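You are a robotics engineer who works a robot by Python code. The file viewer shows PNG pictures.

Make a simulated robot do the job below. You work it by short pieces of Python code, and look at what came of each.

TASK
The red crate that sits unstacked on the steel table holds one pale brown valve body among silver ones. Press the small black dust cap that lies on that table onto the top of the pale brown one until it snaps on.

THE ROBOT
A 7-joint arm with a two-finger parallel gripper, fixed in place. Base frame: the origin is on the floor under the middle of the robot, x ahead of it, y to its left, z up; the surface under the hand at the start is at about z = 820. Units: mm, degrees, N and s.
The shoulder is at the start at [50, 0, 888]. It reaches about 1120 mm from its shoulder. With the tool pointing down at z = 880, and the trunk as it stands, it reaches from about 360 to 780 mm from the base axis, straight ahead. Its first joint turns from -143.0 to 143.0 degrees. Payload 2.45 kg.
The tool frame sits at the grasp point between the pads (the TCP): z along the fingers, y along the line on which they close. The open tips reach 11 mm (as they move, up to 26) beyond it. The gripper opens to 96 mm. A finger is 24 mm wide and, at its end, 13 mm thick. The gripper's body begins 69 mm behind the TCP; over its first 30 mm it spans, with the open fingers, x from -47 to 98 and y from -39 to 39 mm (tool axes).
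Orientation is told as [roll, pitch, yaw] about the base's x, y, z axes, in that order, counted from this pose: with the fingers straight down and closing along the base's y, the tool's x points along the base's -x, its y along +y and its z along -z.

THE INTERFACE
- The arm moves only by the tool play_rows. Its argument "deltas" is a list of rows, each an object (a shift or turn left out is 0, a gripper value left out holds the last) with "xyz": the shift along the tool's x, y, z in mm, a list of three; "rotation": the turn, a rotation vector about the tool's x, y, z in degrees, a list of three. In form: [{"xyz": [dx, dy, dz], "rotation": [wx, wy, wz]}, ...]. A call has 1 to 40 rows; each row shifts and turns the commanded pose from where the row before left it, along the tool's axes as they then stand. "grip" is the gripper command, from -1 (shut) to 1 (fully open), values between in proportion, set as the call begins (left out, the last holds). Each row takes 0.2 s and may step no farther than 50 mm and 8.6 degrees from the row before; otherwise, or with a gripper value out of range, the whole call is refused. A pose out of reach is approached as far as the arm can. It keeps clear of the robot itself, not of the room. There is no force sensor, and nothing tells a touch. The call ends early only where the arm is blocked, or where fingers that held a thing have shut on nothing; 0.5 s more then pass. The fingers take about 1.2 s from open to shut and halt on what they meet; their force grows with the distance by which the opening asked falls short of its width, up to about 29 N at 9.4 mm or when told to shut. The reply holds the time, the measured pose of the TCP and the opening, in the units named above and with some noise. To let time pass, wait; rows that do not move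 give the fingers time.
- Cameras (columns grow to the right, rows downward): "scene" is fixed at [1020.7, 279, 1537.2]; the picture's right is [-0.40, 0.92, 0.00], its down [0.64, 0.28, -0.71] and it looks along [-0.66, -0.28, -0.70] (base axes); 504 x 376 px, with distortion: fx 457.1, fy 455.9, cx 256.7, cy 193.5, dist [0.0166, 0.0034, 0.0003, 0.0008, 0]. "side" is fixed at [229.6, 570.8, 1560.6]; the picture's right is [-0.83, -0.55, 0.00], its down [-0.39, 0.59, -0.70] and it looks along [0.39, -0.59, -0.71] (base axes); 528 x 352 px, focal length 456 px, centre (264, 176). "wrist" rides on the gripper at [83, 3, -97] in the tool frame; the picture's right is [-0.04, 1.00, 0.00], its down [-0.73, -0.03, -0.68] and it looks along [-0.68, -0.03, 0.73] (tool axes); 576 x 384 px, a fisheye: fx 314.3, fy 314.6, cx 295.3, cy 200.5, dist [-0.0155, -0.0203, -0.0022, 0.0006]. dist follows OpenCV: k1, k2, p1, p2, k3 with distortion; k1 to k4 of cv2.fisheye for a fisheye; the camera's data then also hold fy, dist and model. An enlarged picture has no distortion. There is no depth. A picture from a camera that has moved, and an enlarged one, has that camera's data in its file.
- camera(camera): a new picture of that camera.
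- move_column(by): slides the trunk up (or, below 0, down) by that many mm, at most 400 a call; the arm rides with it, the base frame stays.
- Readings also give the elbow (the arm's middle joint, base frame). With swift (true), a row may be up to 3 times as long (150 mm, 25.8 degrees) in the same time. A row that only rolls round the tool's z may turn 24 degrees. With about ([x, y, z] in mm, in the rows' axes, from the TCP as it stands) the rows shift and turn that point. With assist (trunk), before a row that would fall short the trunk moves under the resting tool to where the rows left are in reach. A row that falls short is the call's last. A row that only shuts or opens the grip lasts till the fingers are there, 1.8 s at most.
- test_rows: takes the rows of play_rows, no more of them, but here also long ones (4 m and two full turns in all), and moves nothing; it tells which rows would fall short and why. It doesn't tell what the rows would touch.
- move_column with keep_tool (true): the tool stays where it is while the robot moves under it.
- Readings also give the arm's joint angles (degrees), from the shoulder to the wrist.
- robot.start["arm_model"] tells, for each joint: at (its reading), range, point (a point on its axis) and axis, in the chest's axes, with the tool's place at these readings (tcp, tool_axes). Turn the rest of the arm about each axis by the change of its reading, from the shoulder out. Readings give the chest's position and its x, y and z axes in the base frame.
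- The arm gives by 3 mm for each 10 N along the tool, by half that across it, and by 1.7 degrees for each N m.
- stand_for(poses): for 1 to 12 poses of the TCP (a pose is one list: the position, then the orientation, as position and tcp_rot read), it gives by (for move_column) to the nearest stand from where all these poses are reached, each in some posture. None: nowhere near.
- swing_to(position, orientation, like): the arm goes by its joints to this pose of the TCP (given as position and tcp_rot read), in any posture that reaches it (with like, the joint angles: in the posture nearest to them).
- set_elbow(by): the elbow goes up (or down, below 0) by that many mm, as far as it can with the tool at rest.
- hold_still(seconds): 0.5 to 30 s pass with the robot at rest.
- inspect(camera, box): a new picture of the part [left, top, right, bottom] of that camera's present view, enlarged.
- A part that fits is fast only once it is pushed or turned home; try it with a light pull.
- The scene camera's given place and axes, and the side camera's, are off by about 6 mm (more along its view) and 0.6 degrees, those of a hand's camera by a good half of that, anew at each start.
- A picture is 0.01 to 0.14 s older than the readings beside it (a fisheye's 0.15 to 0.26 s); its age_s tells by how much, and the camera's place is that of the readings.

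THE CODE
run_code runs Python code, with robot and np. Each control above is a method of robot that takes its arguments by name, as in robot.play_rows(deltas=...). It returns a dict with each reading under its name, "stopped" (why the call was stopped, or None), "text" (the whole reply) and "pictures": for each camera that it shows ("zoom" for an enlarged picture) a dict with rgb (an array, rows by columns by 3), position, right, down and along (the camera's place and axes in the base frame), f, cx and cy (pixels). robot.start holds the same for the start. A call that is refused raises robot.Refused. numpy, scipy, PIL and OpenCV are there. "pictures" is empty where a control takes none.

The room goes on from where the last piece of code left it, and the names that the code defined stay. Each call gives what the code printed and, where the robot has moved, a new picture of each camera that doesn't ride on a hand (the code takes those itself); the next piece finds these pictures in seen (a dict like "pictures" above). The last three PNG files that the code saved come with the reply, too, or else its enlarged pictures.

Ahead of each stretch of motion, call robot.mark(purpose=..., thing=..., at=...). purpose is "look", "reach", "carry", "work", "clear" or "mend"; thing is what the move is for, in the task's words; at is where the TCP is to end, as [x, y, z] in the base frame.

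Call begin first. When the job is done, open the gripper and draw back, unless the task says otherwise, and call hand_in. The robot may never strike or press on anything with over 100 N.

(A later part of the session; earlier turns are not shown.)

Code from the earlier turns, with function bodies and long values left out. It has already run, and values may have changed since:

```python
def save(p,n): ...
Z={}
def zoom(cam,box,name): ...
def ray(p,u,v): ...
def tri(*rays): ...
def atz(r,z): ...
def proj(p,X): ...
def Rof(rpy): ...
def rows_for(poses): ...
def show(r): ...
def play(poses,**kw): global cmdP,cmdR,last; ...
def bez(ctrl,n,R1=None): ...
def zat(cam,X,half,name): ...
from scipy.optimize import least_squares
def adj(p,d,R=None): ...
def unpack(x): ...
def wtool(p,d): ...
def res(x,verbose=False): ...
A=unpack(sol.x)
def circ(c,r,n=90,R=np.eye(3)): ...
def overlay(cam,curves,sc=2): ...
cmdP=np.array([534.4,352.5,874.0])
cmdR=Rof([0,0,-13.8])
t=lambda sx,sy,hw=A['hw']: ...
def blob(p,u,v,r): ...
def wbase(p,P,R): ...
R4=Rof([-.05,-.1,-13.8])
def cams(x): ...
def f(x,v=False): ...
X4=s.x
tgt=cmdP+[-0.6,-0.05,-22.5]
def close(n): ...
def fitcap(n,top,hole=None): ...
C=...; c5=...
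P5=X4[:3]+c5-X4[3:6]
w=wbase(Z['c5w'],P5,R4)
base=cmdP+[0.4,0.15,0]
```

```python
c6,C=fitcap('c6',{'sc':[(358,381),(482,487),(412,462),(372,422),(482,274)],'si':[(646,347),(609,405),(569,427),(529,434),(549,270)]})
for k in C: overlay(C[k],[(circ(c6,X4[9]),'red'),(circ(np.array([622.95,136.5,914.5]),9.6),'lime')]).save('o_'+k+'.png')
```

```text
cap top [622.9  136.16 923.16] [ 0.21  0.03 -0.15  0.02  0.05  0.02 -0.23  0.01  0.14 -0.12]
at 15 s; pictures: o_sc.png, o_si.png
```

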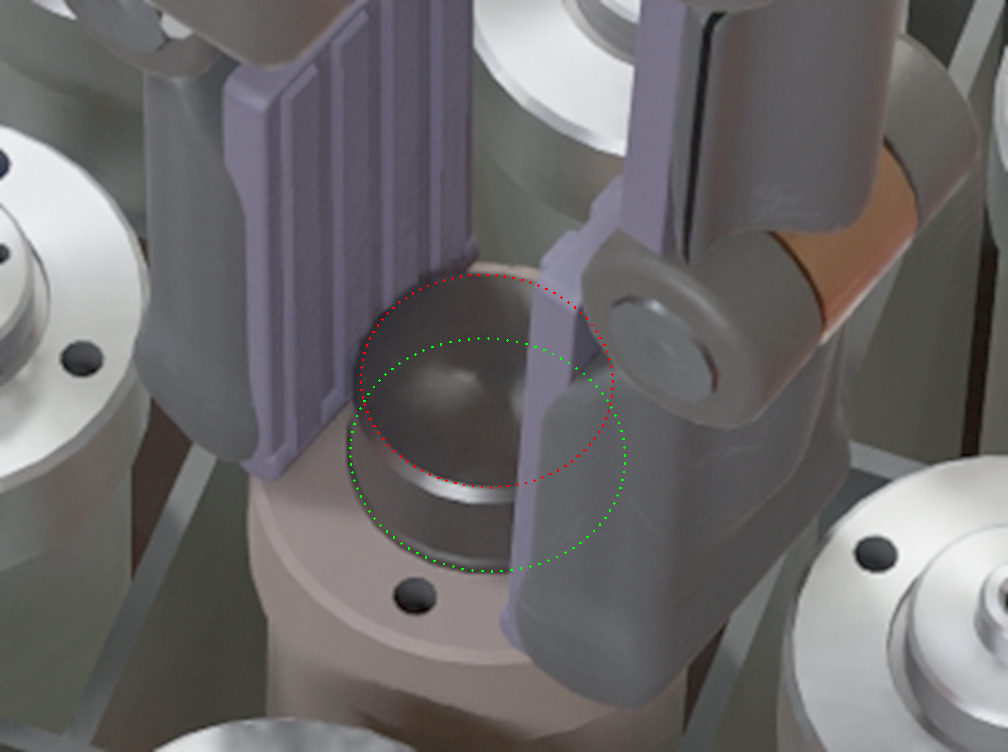

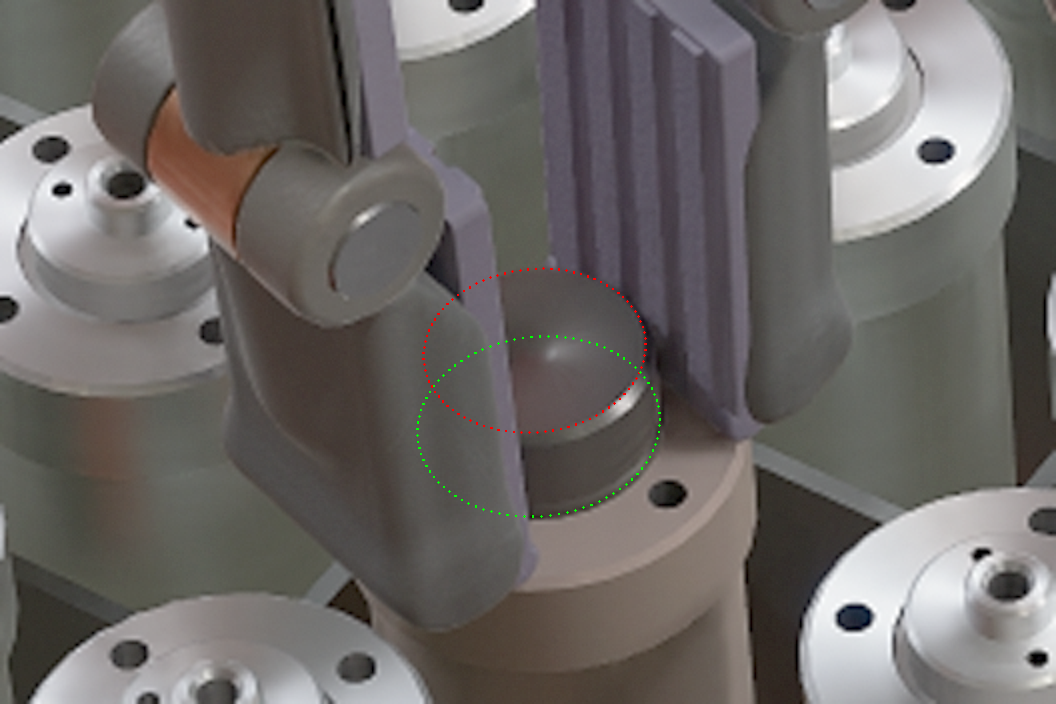

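```python
robot.mark(purpose='work',thing='small black dust cap',at=[622.5,136.3,943.2])
r=play([(cmdP+[0,0,2],cmdR)])
if r['chest position'][0]<-0.4:   # still pressing: rows count from the commanded pose
    play(bez([[622.5,136.3,943.2]],4))
close('c7')
```

```text
{'stopped': None, 'time_s': 15.0, 'position': [622.6, 137.6, 942.7], 'tcp_rot': [0.2, -0.2, -13.8], 'width': 19.7, 'joint angles': [5.3, 13.5, -15.0, 15.7, 23.3, 24.5, 22.2], 'chest position': [-1.3, 0.8, 972.6]}
cmd [622.5 136.3 936. ]
{'stopped': None, 'time_s': 15.9, 'position': [622.6, 137.6, 942.7], 'tcp_rot': [0.2, -0.1, -13.8], 'width': 19.7, 'joint angles': [5.2, 13.5, -14.9, 15.8, 23.3, 24.6, 22.2], 'chest position': [0.3, -1.1, 972.8]}
cmd [622.5 136.3 943.2]
c7w (576, 576, 3) {'position': array([ 542.2,  159. , 1038.5]), 'right': array([0.28, 0.96, 0.  ]), 'down': array([ 0.7 , -0.2 ,  0.68]), 'along': array([ 0.65, -0.19, -0.73]), 'f': 1815.8, 'cx': 320.3, 'cy': 607.4, 'age_s': 0.231}
c7sc (376, 504, 3) {'position': array([1020.7,  279. , 1537.2]), 'right': array([-0.4 ,  0.92,  0.  ]), 'down': array([ 0.64,  0.28, -0.71]), 'along': array([-0.66, -0.28, -0.7 ]), 'f': 5201.5, 'cx': 55.2, 'cy': -871.8, 'age_s': 0.084}
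c7si (352, 528, 3) {'position': array([ 229.6,  570.8, 1560.6]), 'right': array([-0.83, -0.55,  0.  ]), 'down': array([-0.39,  0.59, -0.7 ]), 'along': array([ 0.39, -0.59, -0.71]), 'f': 5466.6, 'cx': 816.0, 'cy': -34.0, 'age_s': 0.114}
at 16 s; pictures: scene, side, c7w.png, c7sc.png, c7si.png
```

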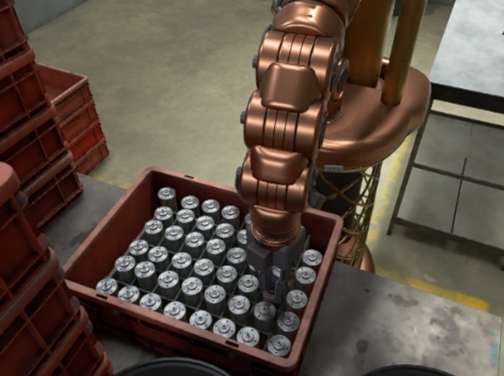

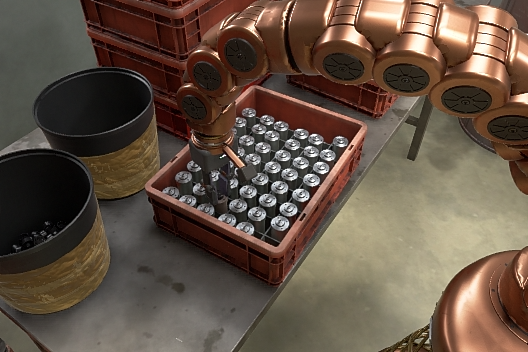

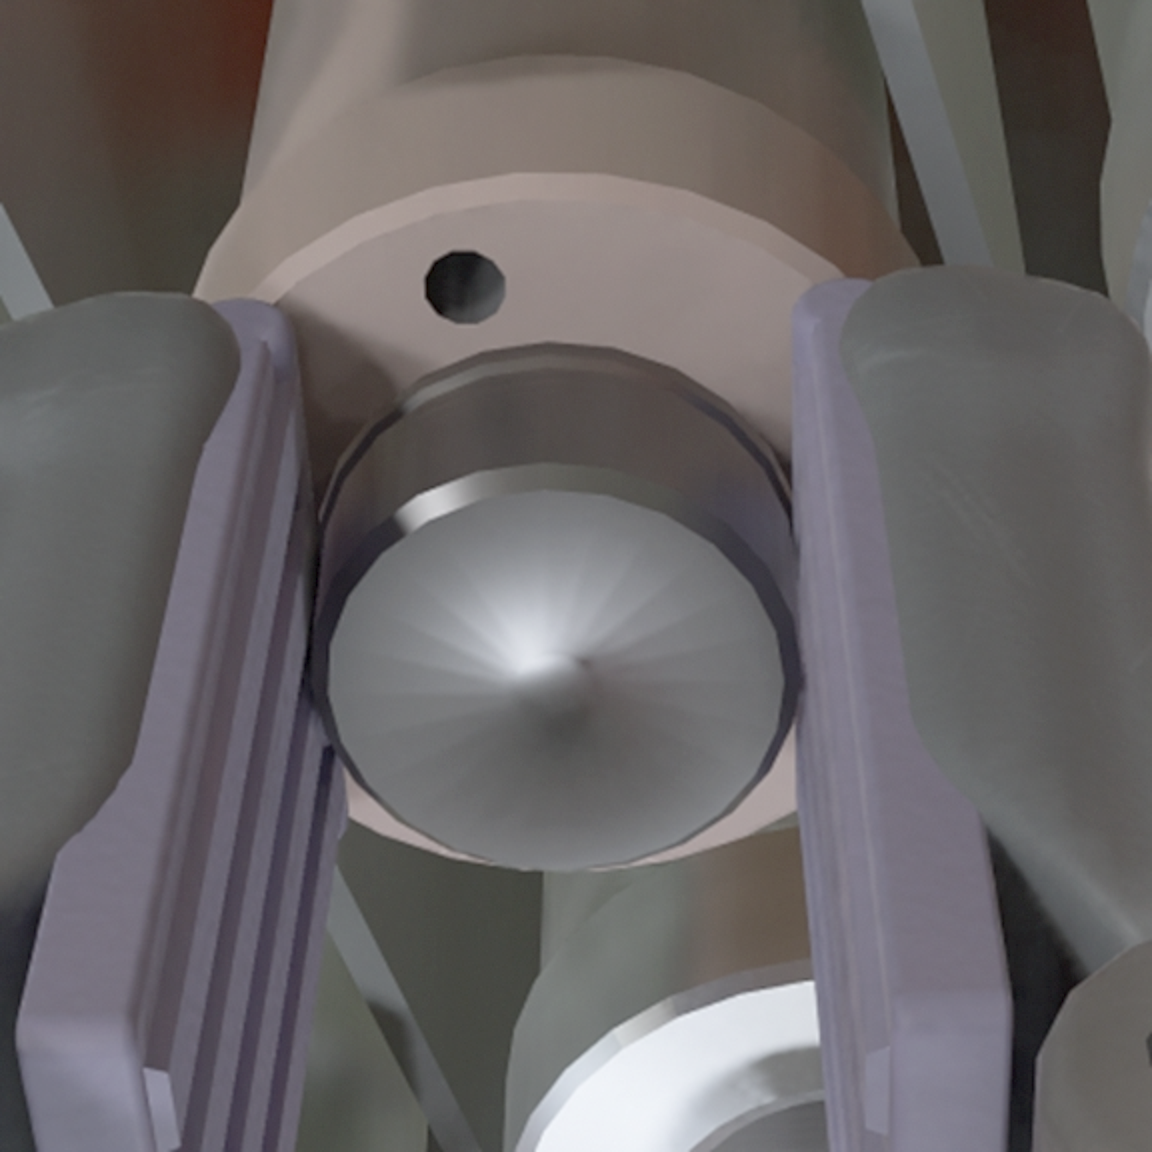

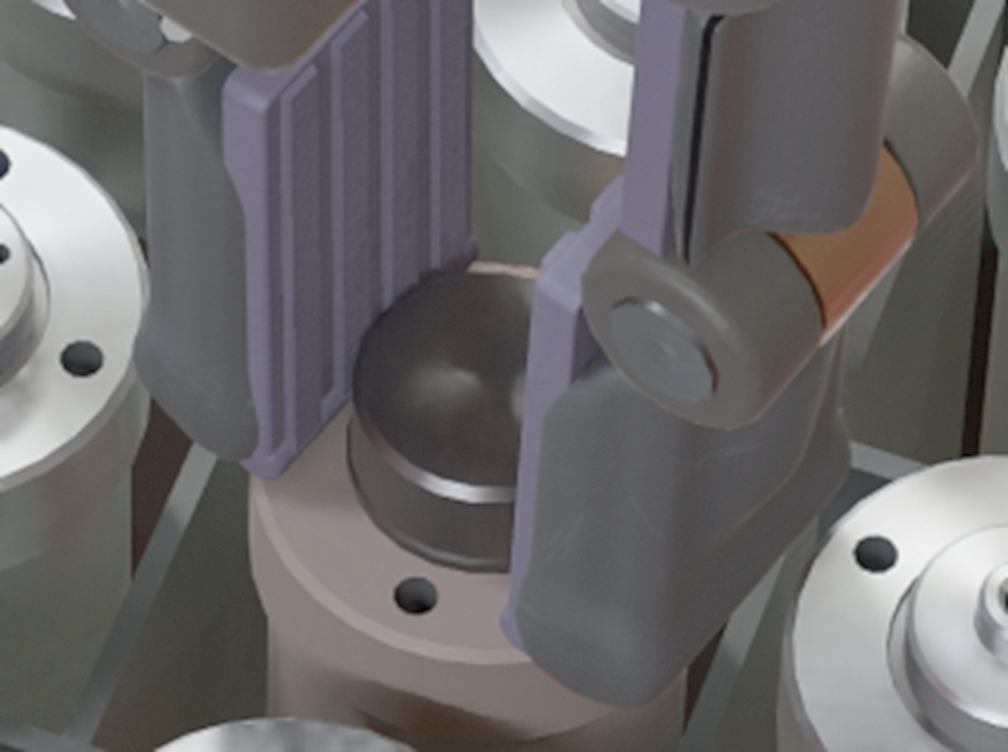

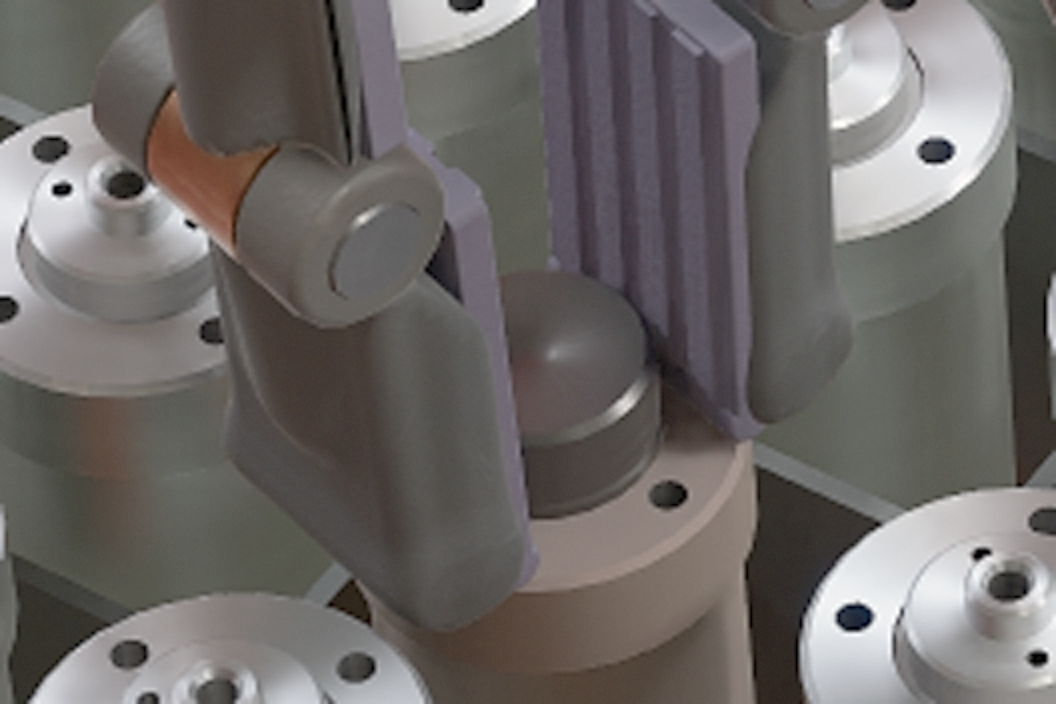

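```python
robot.mark(purpose='work',thing='small black dust cap',at=[622.5,136.3,945.2])
play(bez([[622.5,136.3,945.2]],2))
close('c8')
```

```text
{'stopped': None, 'time_s': 16.6, 'position': [622.4, 136.9, 944.1], 'tcp_rot': [0.1, -0.1, -13.7], 'width': 19.7, 'joint angles': [5.2, 13.5, -14.9, 15.7, 23.2, 24.7, 22.2], 'chest position': [0.4, -1.1, 973.0]}
cmd [622.5 136.3 945.2]
c8w (576, 576, 3) {'position': array([ 542.2,  159.8, 1040.1]), 'right': array([0.28, 0.96, 0.  ]), 'down': array([ 0.7 , -0.2 ,  0.68]), 'along': array([ 0.65, -0.19, -0.73]), 'f': 1815.8, 'cx': 320.3, 'cy': 607.4, 'age_s': 0.249}
c8sc (376, 504, 3) {'position': array([1020.7,  279. , 1537.2]), 'right': array([-0.4 ,  0.92,  0.  ]), 'down': array([ 0.64,  0.28, -0.71]), 'along': array([-0.66, -0.28, -0.7 ]), 'f': 5201.5, 'cx': 55.2, 'cy': -871.8, 'age_s': 0.07}
c8si (352, 528, 3) {'position': array([ 229.6,  570.8, 1560.6]), 'right': array([-0.83, -0.55,  0.  ]), 'down': array([-0.39,  0.59, -0.7 ]), 'along': array([ 0.39, -0.59, -0.71]), 'f': 5466.6, 'cx': 816.0, 'cy': -34.0, 'age_s': 0.1}
at 17 s; pictures: scene, side, c8w.png, c8sc.png, c8si.png
```

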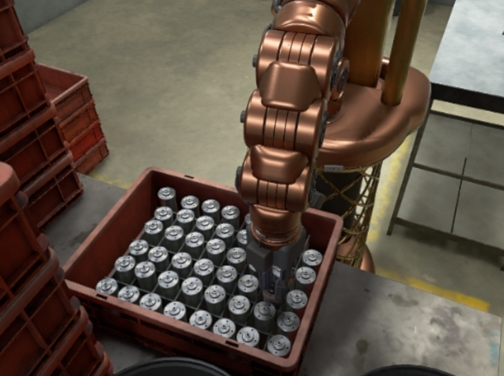

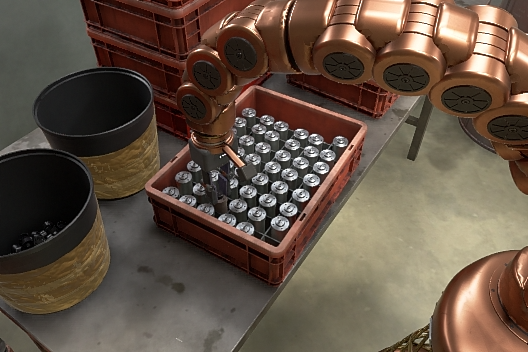

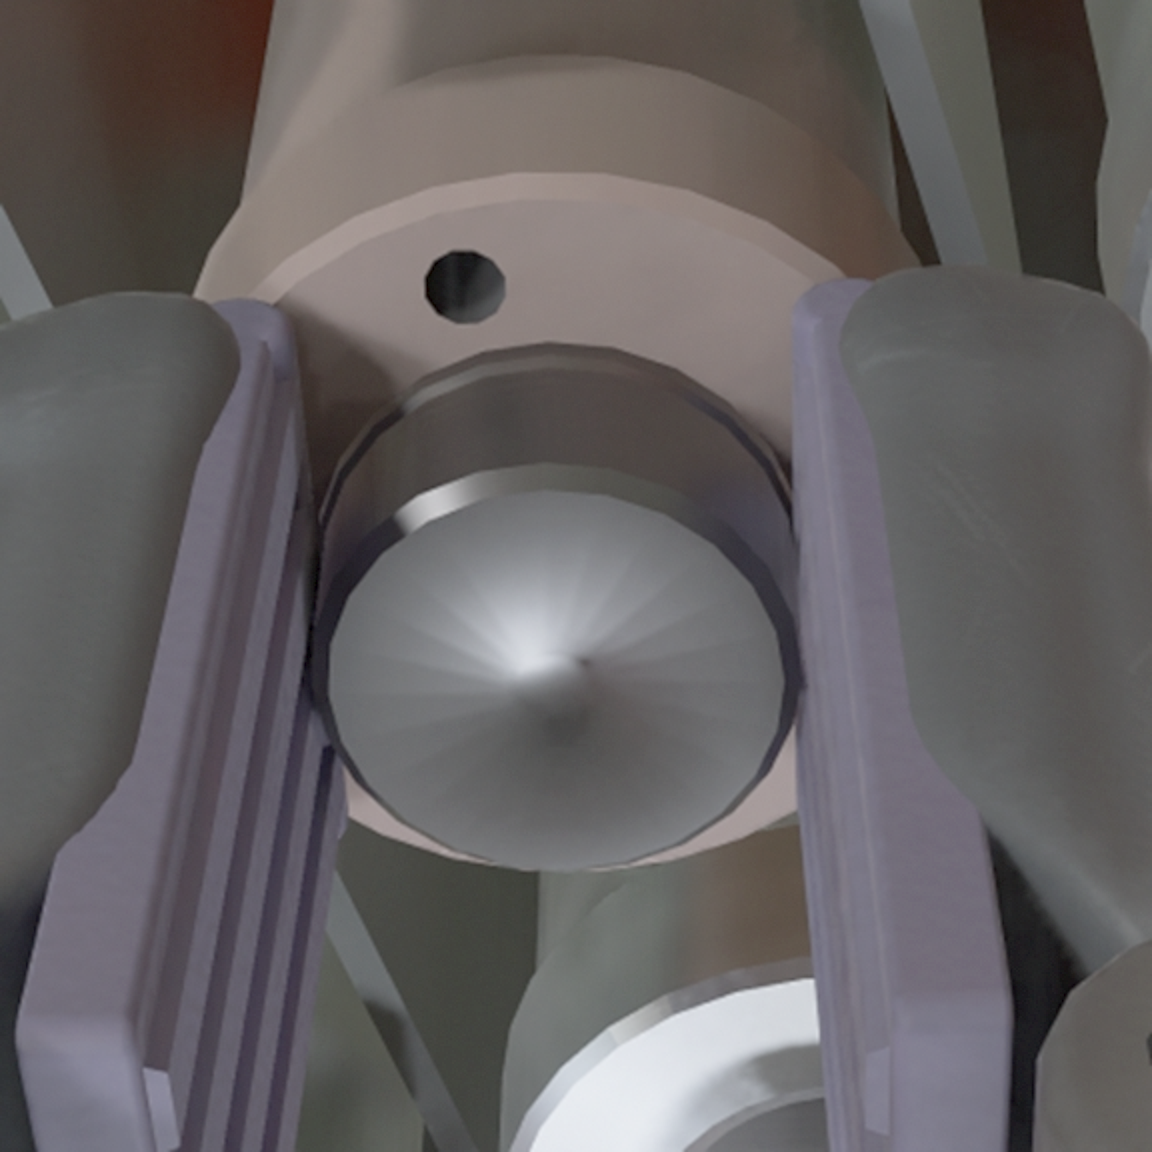

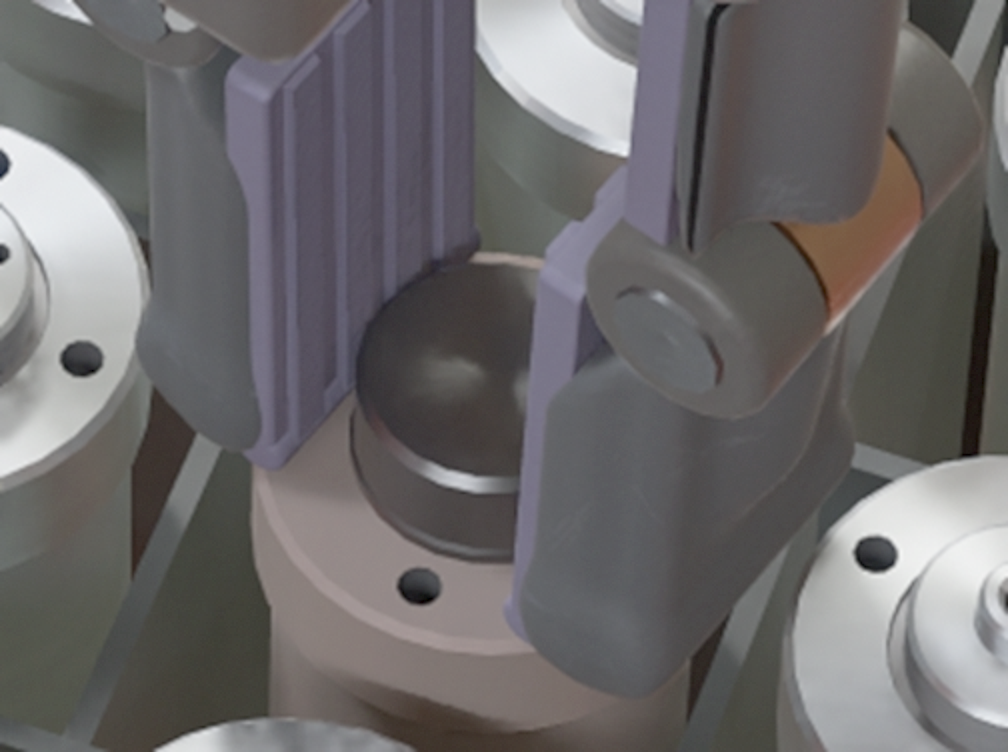

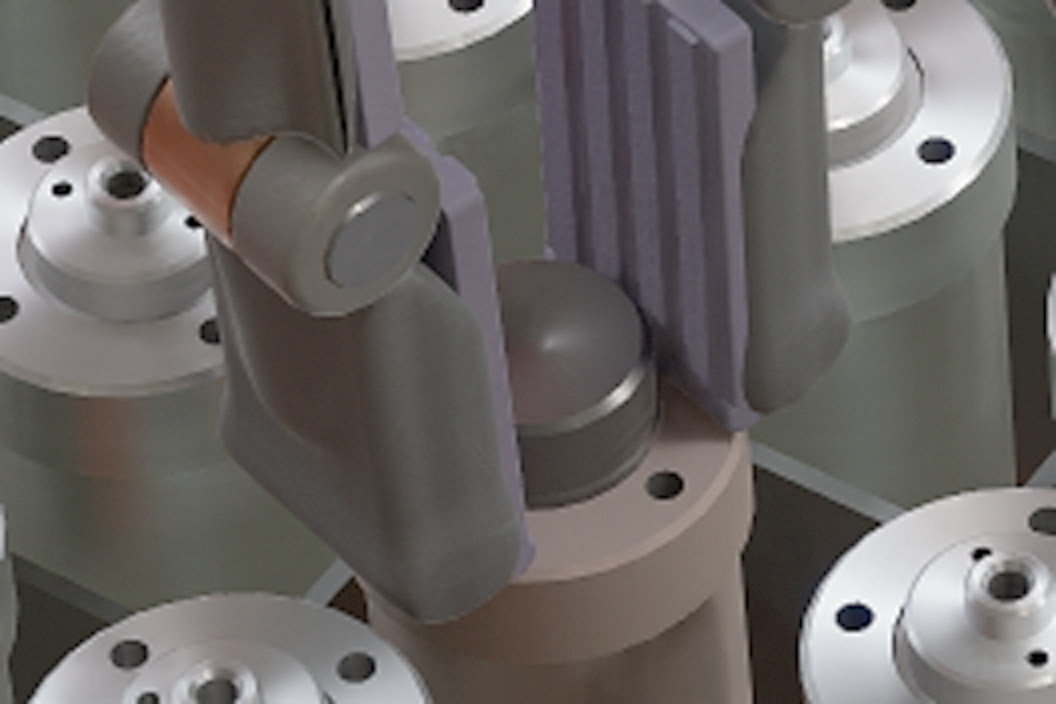

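```python
robot.mark(purpose='work',thing='small black dust cap',at=[622.5,136.3,941.8])
play(bez([[622.5,136.3,941.8]],2))
robot.mark(purpose='clear',thing='small black dust cap',at=[610,136,1070])
play([(cmdP,cmdR)],grip=-0.2)
play(bez([[622.5,136.3,1020],[610,136,1070]],6),grip=0.4)
zoom('scene',[243,265,303,315],'e_sc');zoom('side',[189,174,249,218],'e_si');zoom('wrist',[215,0,355,140],'e_w');
```

```text
{'stopped': None, 'time_s': 17.1, 'position': [621.5, 137.1, 941.5], 'tcp_rot': [0.3, -0.2, -13.7], 'width': 19.7, 'joint angles': [5.1, 13.4, -14.9, 15.9, 23.3, 24.4, 22.0], 'chest position': [0.2, -1.2, 973.2]}
cmd [622.5 136.3 941.8]
{'stopped': None, 'time_s': 18.0, 'position': [621.3, 136.0, 941.4], 'tcp_rot': [0.2, -0.2, -13.7], 'width': 38.3, 'joint angles': [5.2, 13.5, -14.9, 15.8, 23.2, 24.5, 22.0], 'chest position': [0.2, -1.2, 973.0]}
cmd [622.5 136.3 941.8]
{'stopped': None, 'time_s': 19.7, 'position': [610.0, 139.1, 1070.0], 'tcp_rot': [0.2, -0.3, -13.7], 'width': 67.8, 'joint angles': [6.3, 11.7, -13.0, 11.8, 21.1, 31.5, 25.0], 'chest position': [0.3, -1.1, 973.0]}
cmd [ 610.  136. 1070.]
e_sc (376, 504, 3) {'position': array([1020.7,  279. , 1537.2]), 'right': array([-0.4 ,  0.92,  0.  ]), 'down': array([ 0.64,  0.28, -0.71]), 'along': array([-0.66, -0.28, -0.7 ]), 'f': 3439.1, 'cx': 129.6, 'cy': -538.7, 'age_s': 0.113}
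e_si (352, 528, 3) {'position': array([ 229.6,  570.8, 1560.6]), 'right': array([-0.83, -0.55,  0.  ]), 'down': array([-0.39,  0.59, -0.7 ]), 'along': array([ 0.39, -0.59, -0.71]), 'f': 3644.4, 'cx': 624.0, 'cy': 16.0, 'age_s': 0.077}
e_w (576, 576, 3) {'position': array([ 530.6,  160.9, 1166. ]), 'right': array([0.28, 0.96, 0.  ]), 'down': array([ 0.7 , -0.21,  0.68]), 'along': array([ 0.66, -0.19, -0.73]), 'f': 994.0, 'cx': 329.1, 'cy': 769.4, 'age_s': 0.226}
at 20 s; pictures: scene, side, e_sc.png, e_si.png, e_w.png
```

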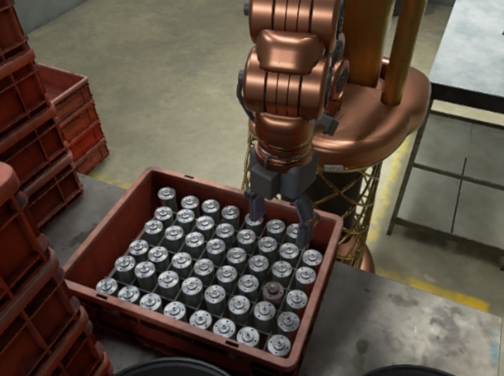

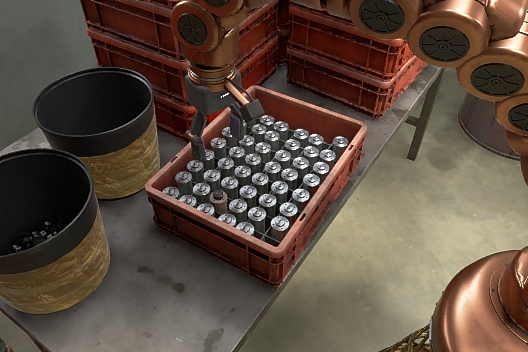

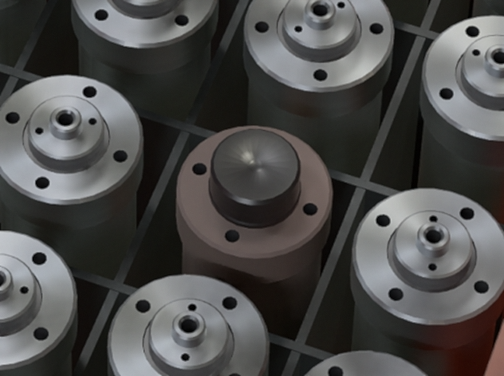

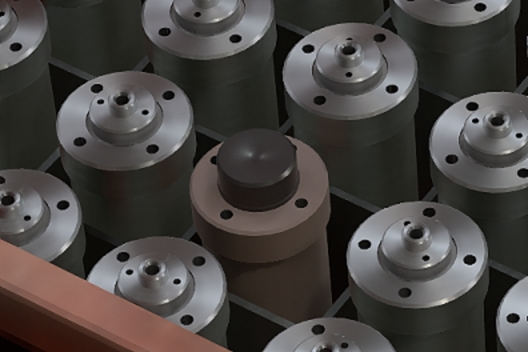

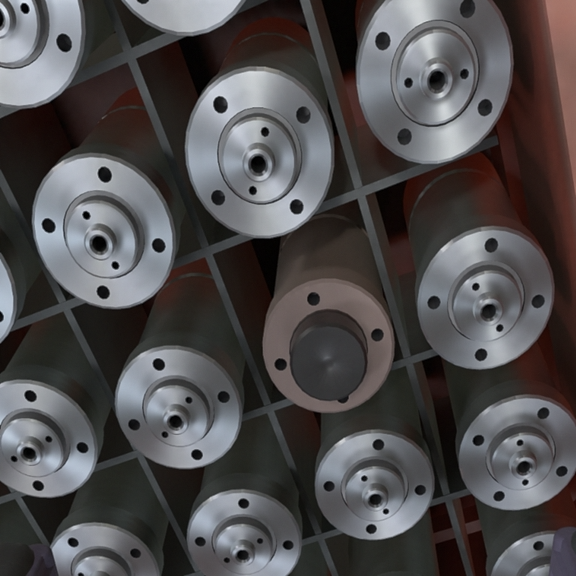

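Request:
hand_in()

```text
Handed in.
```

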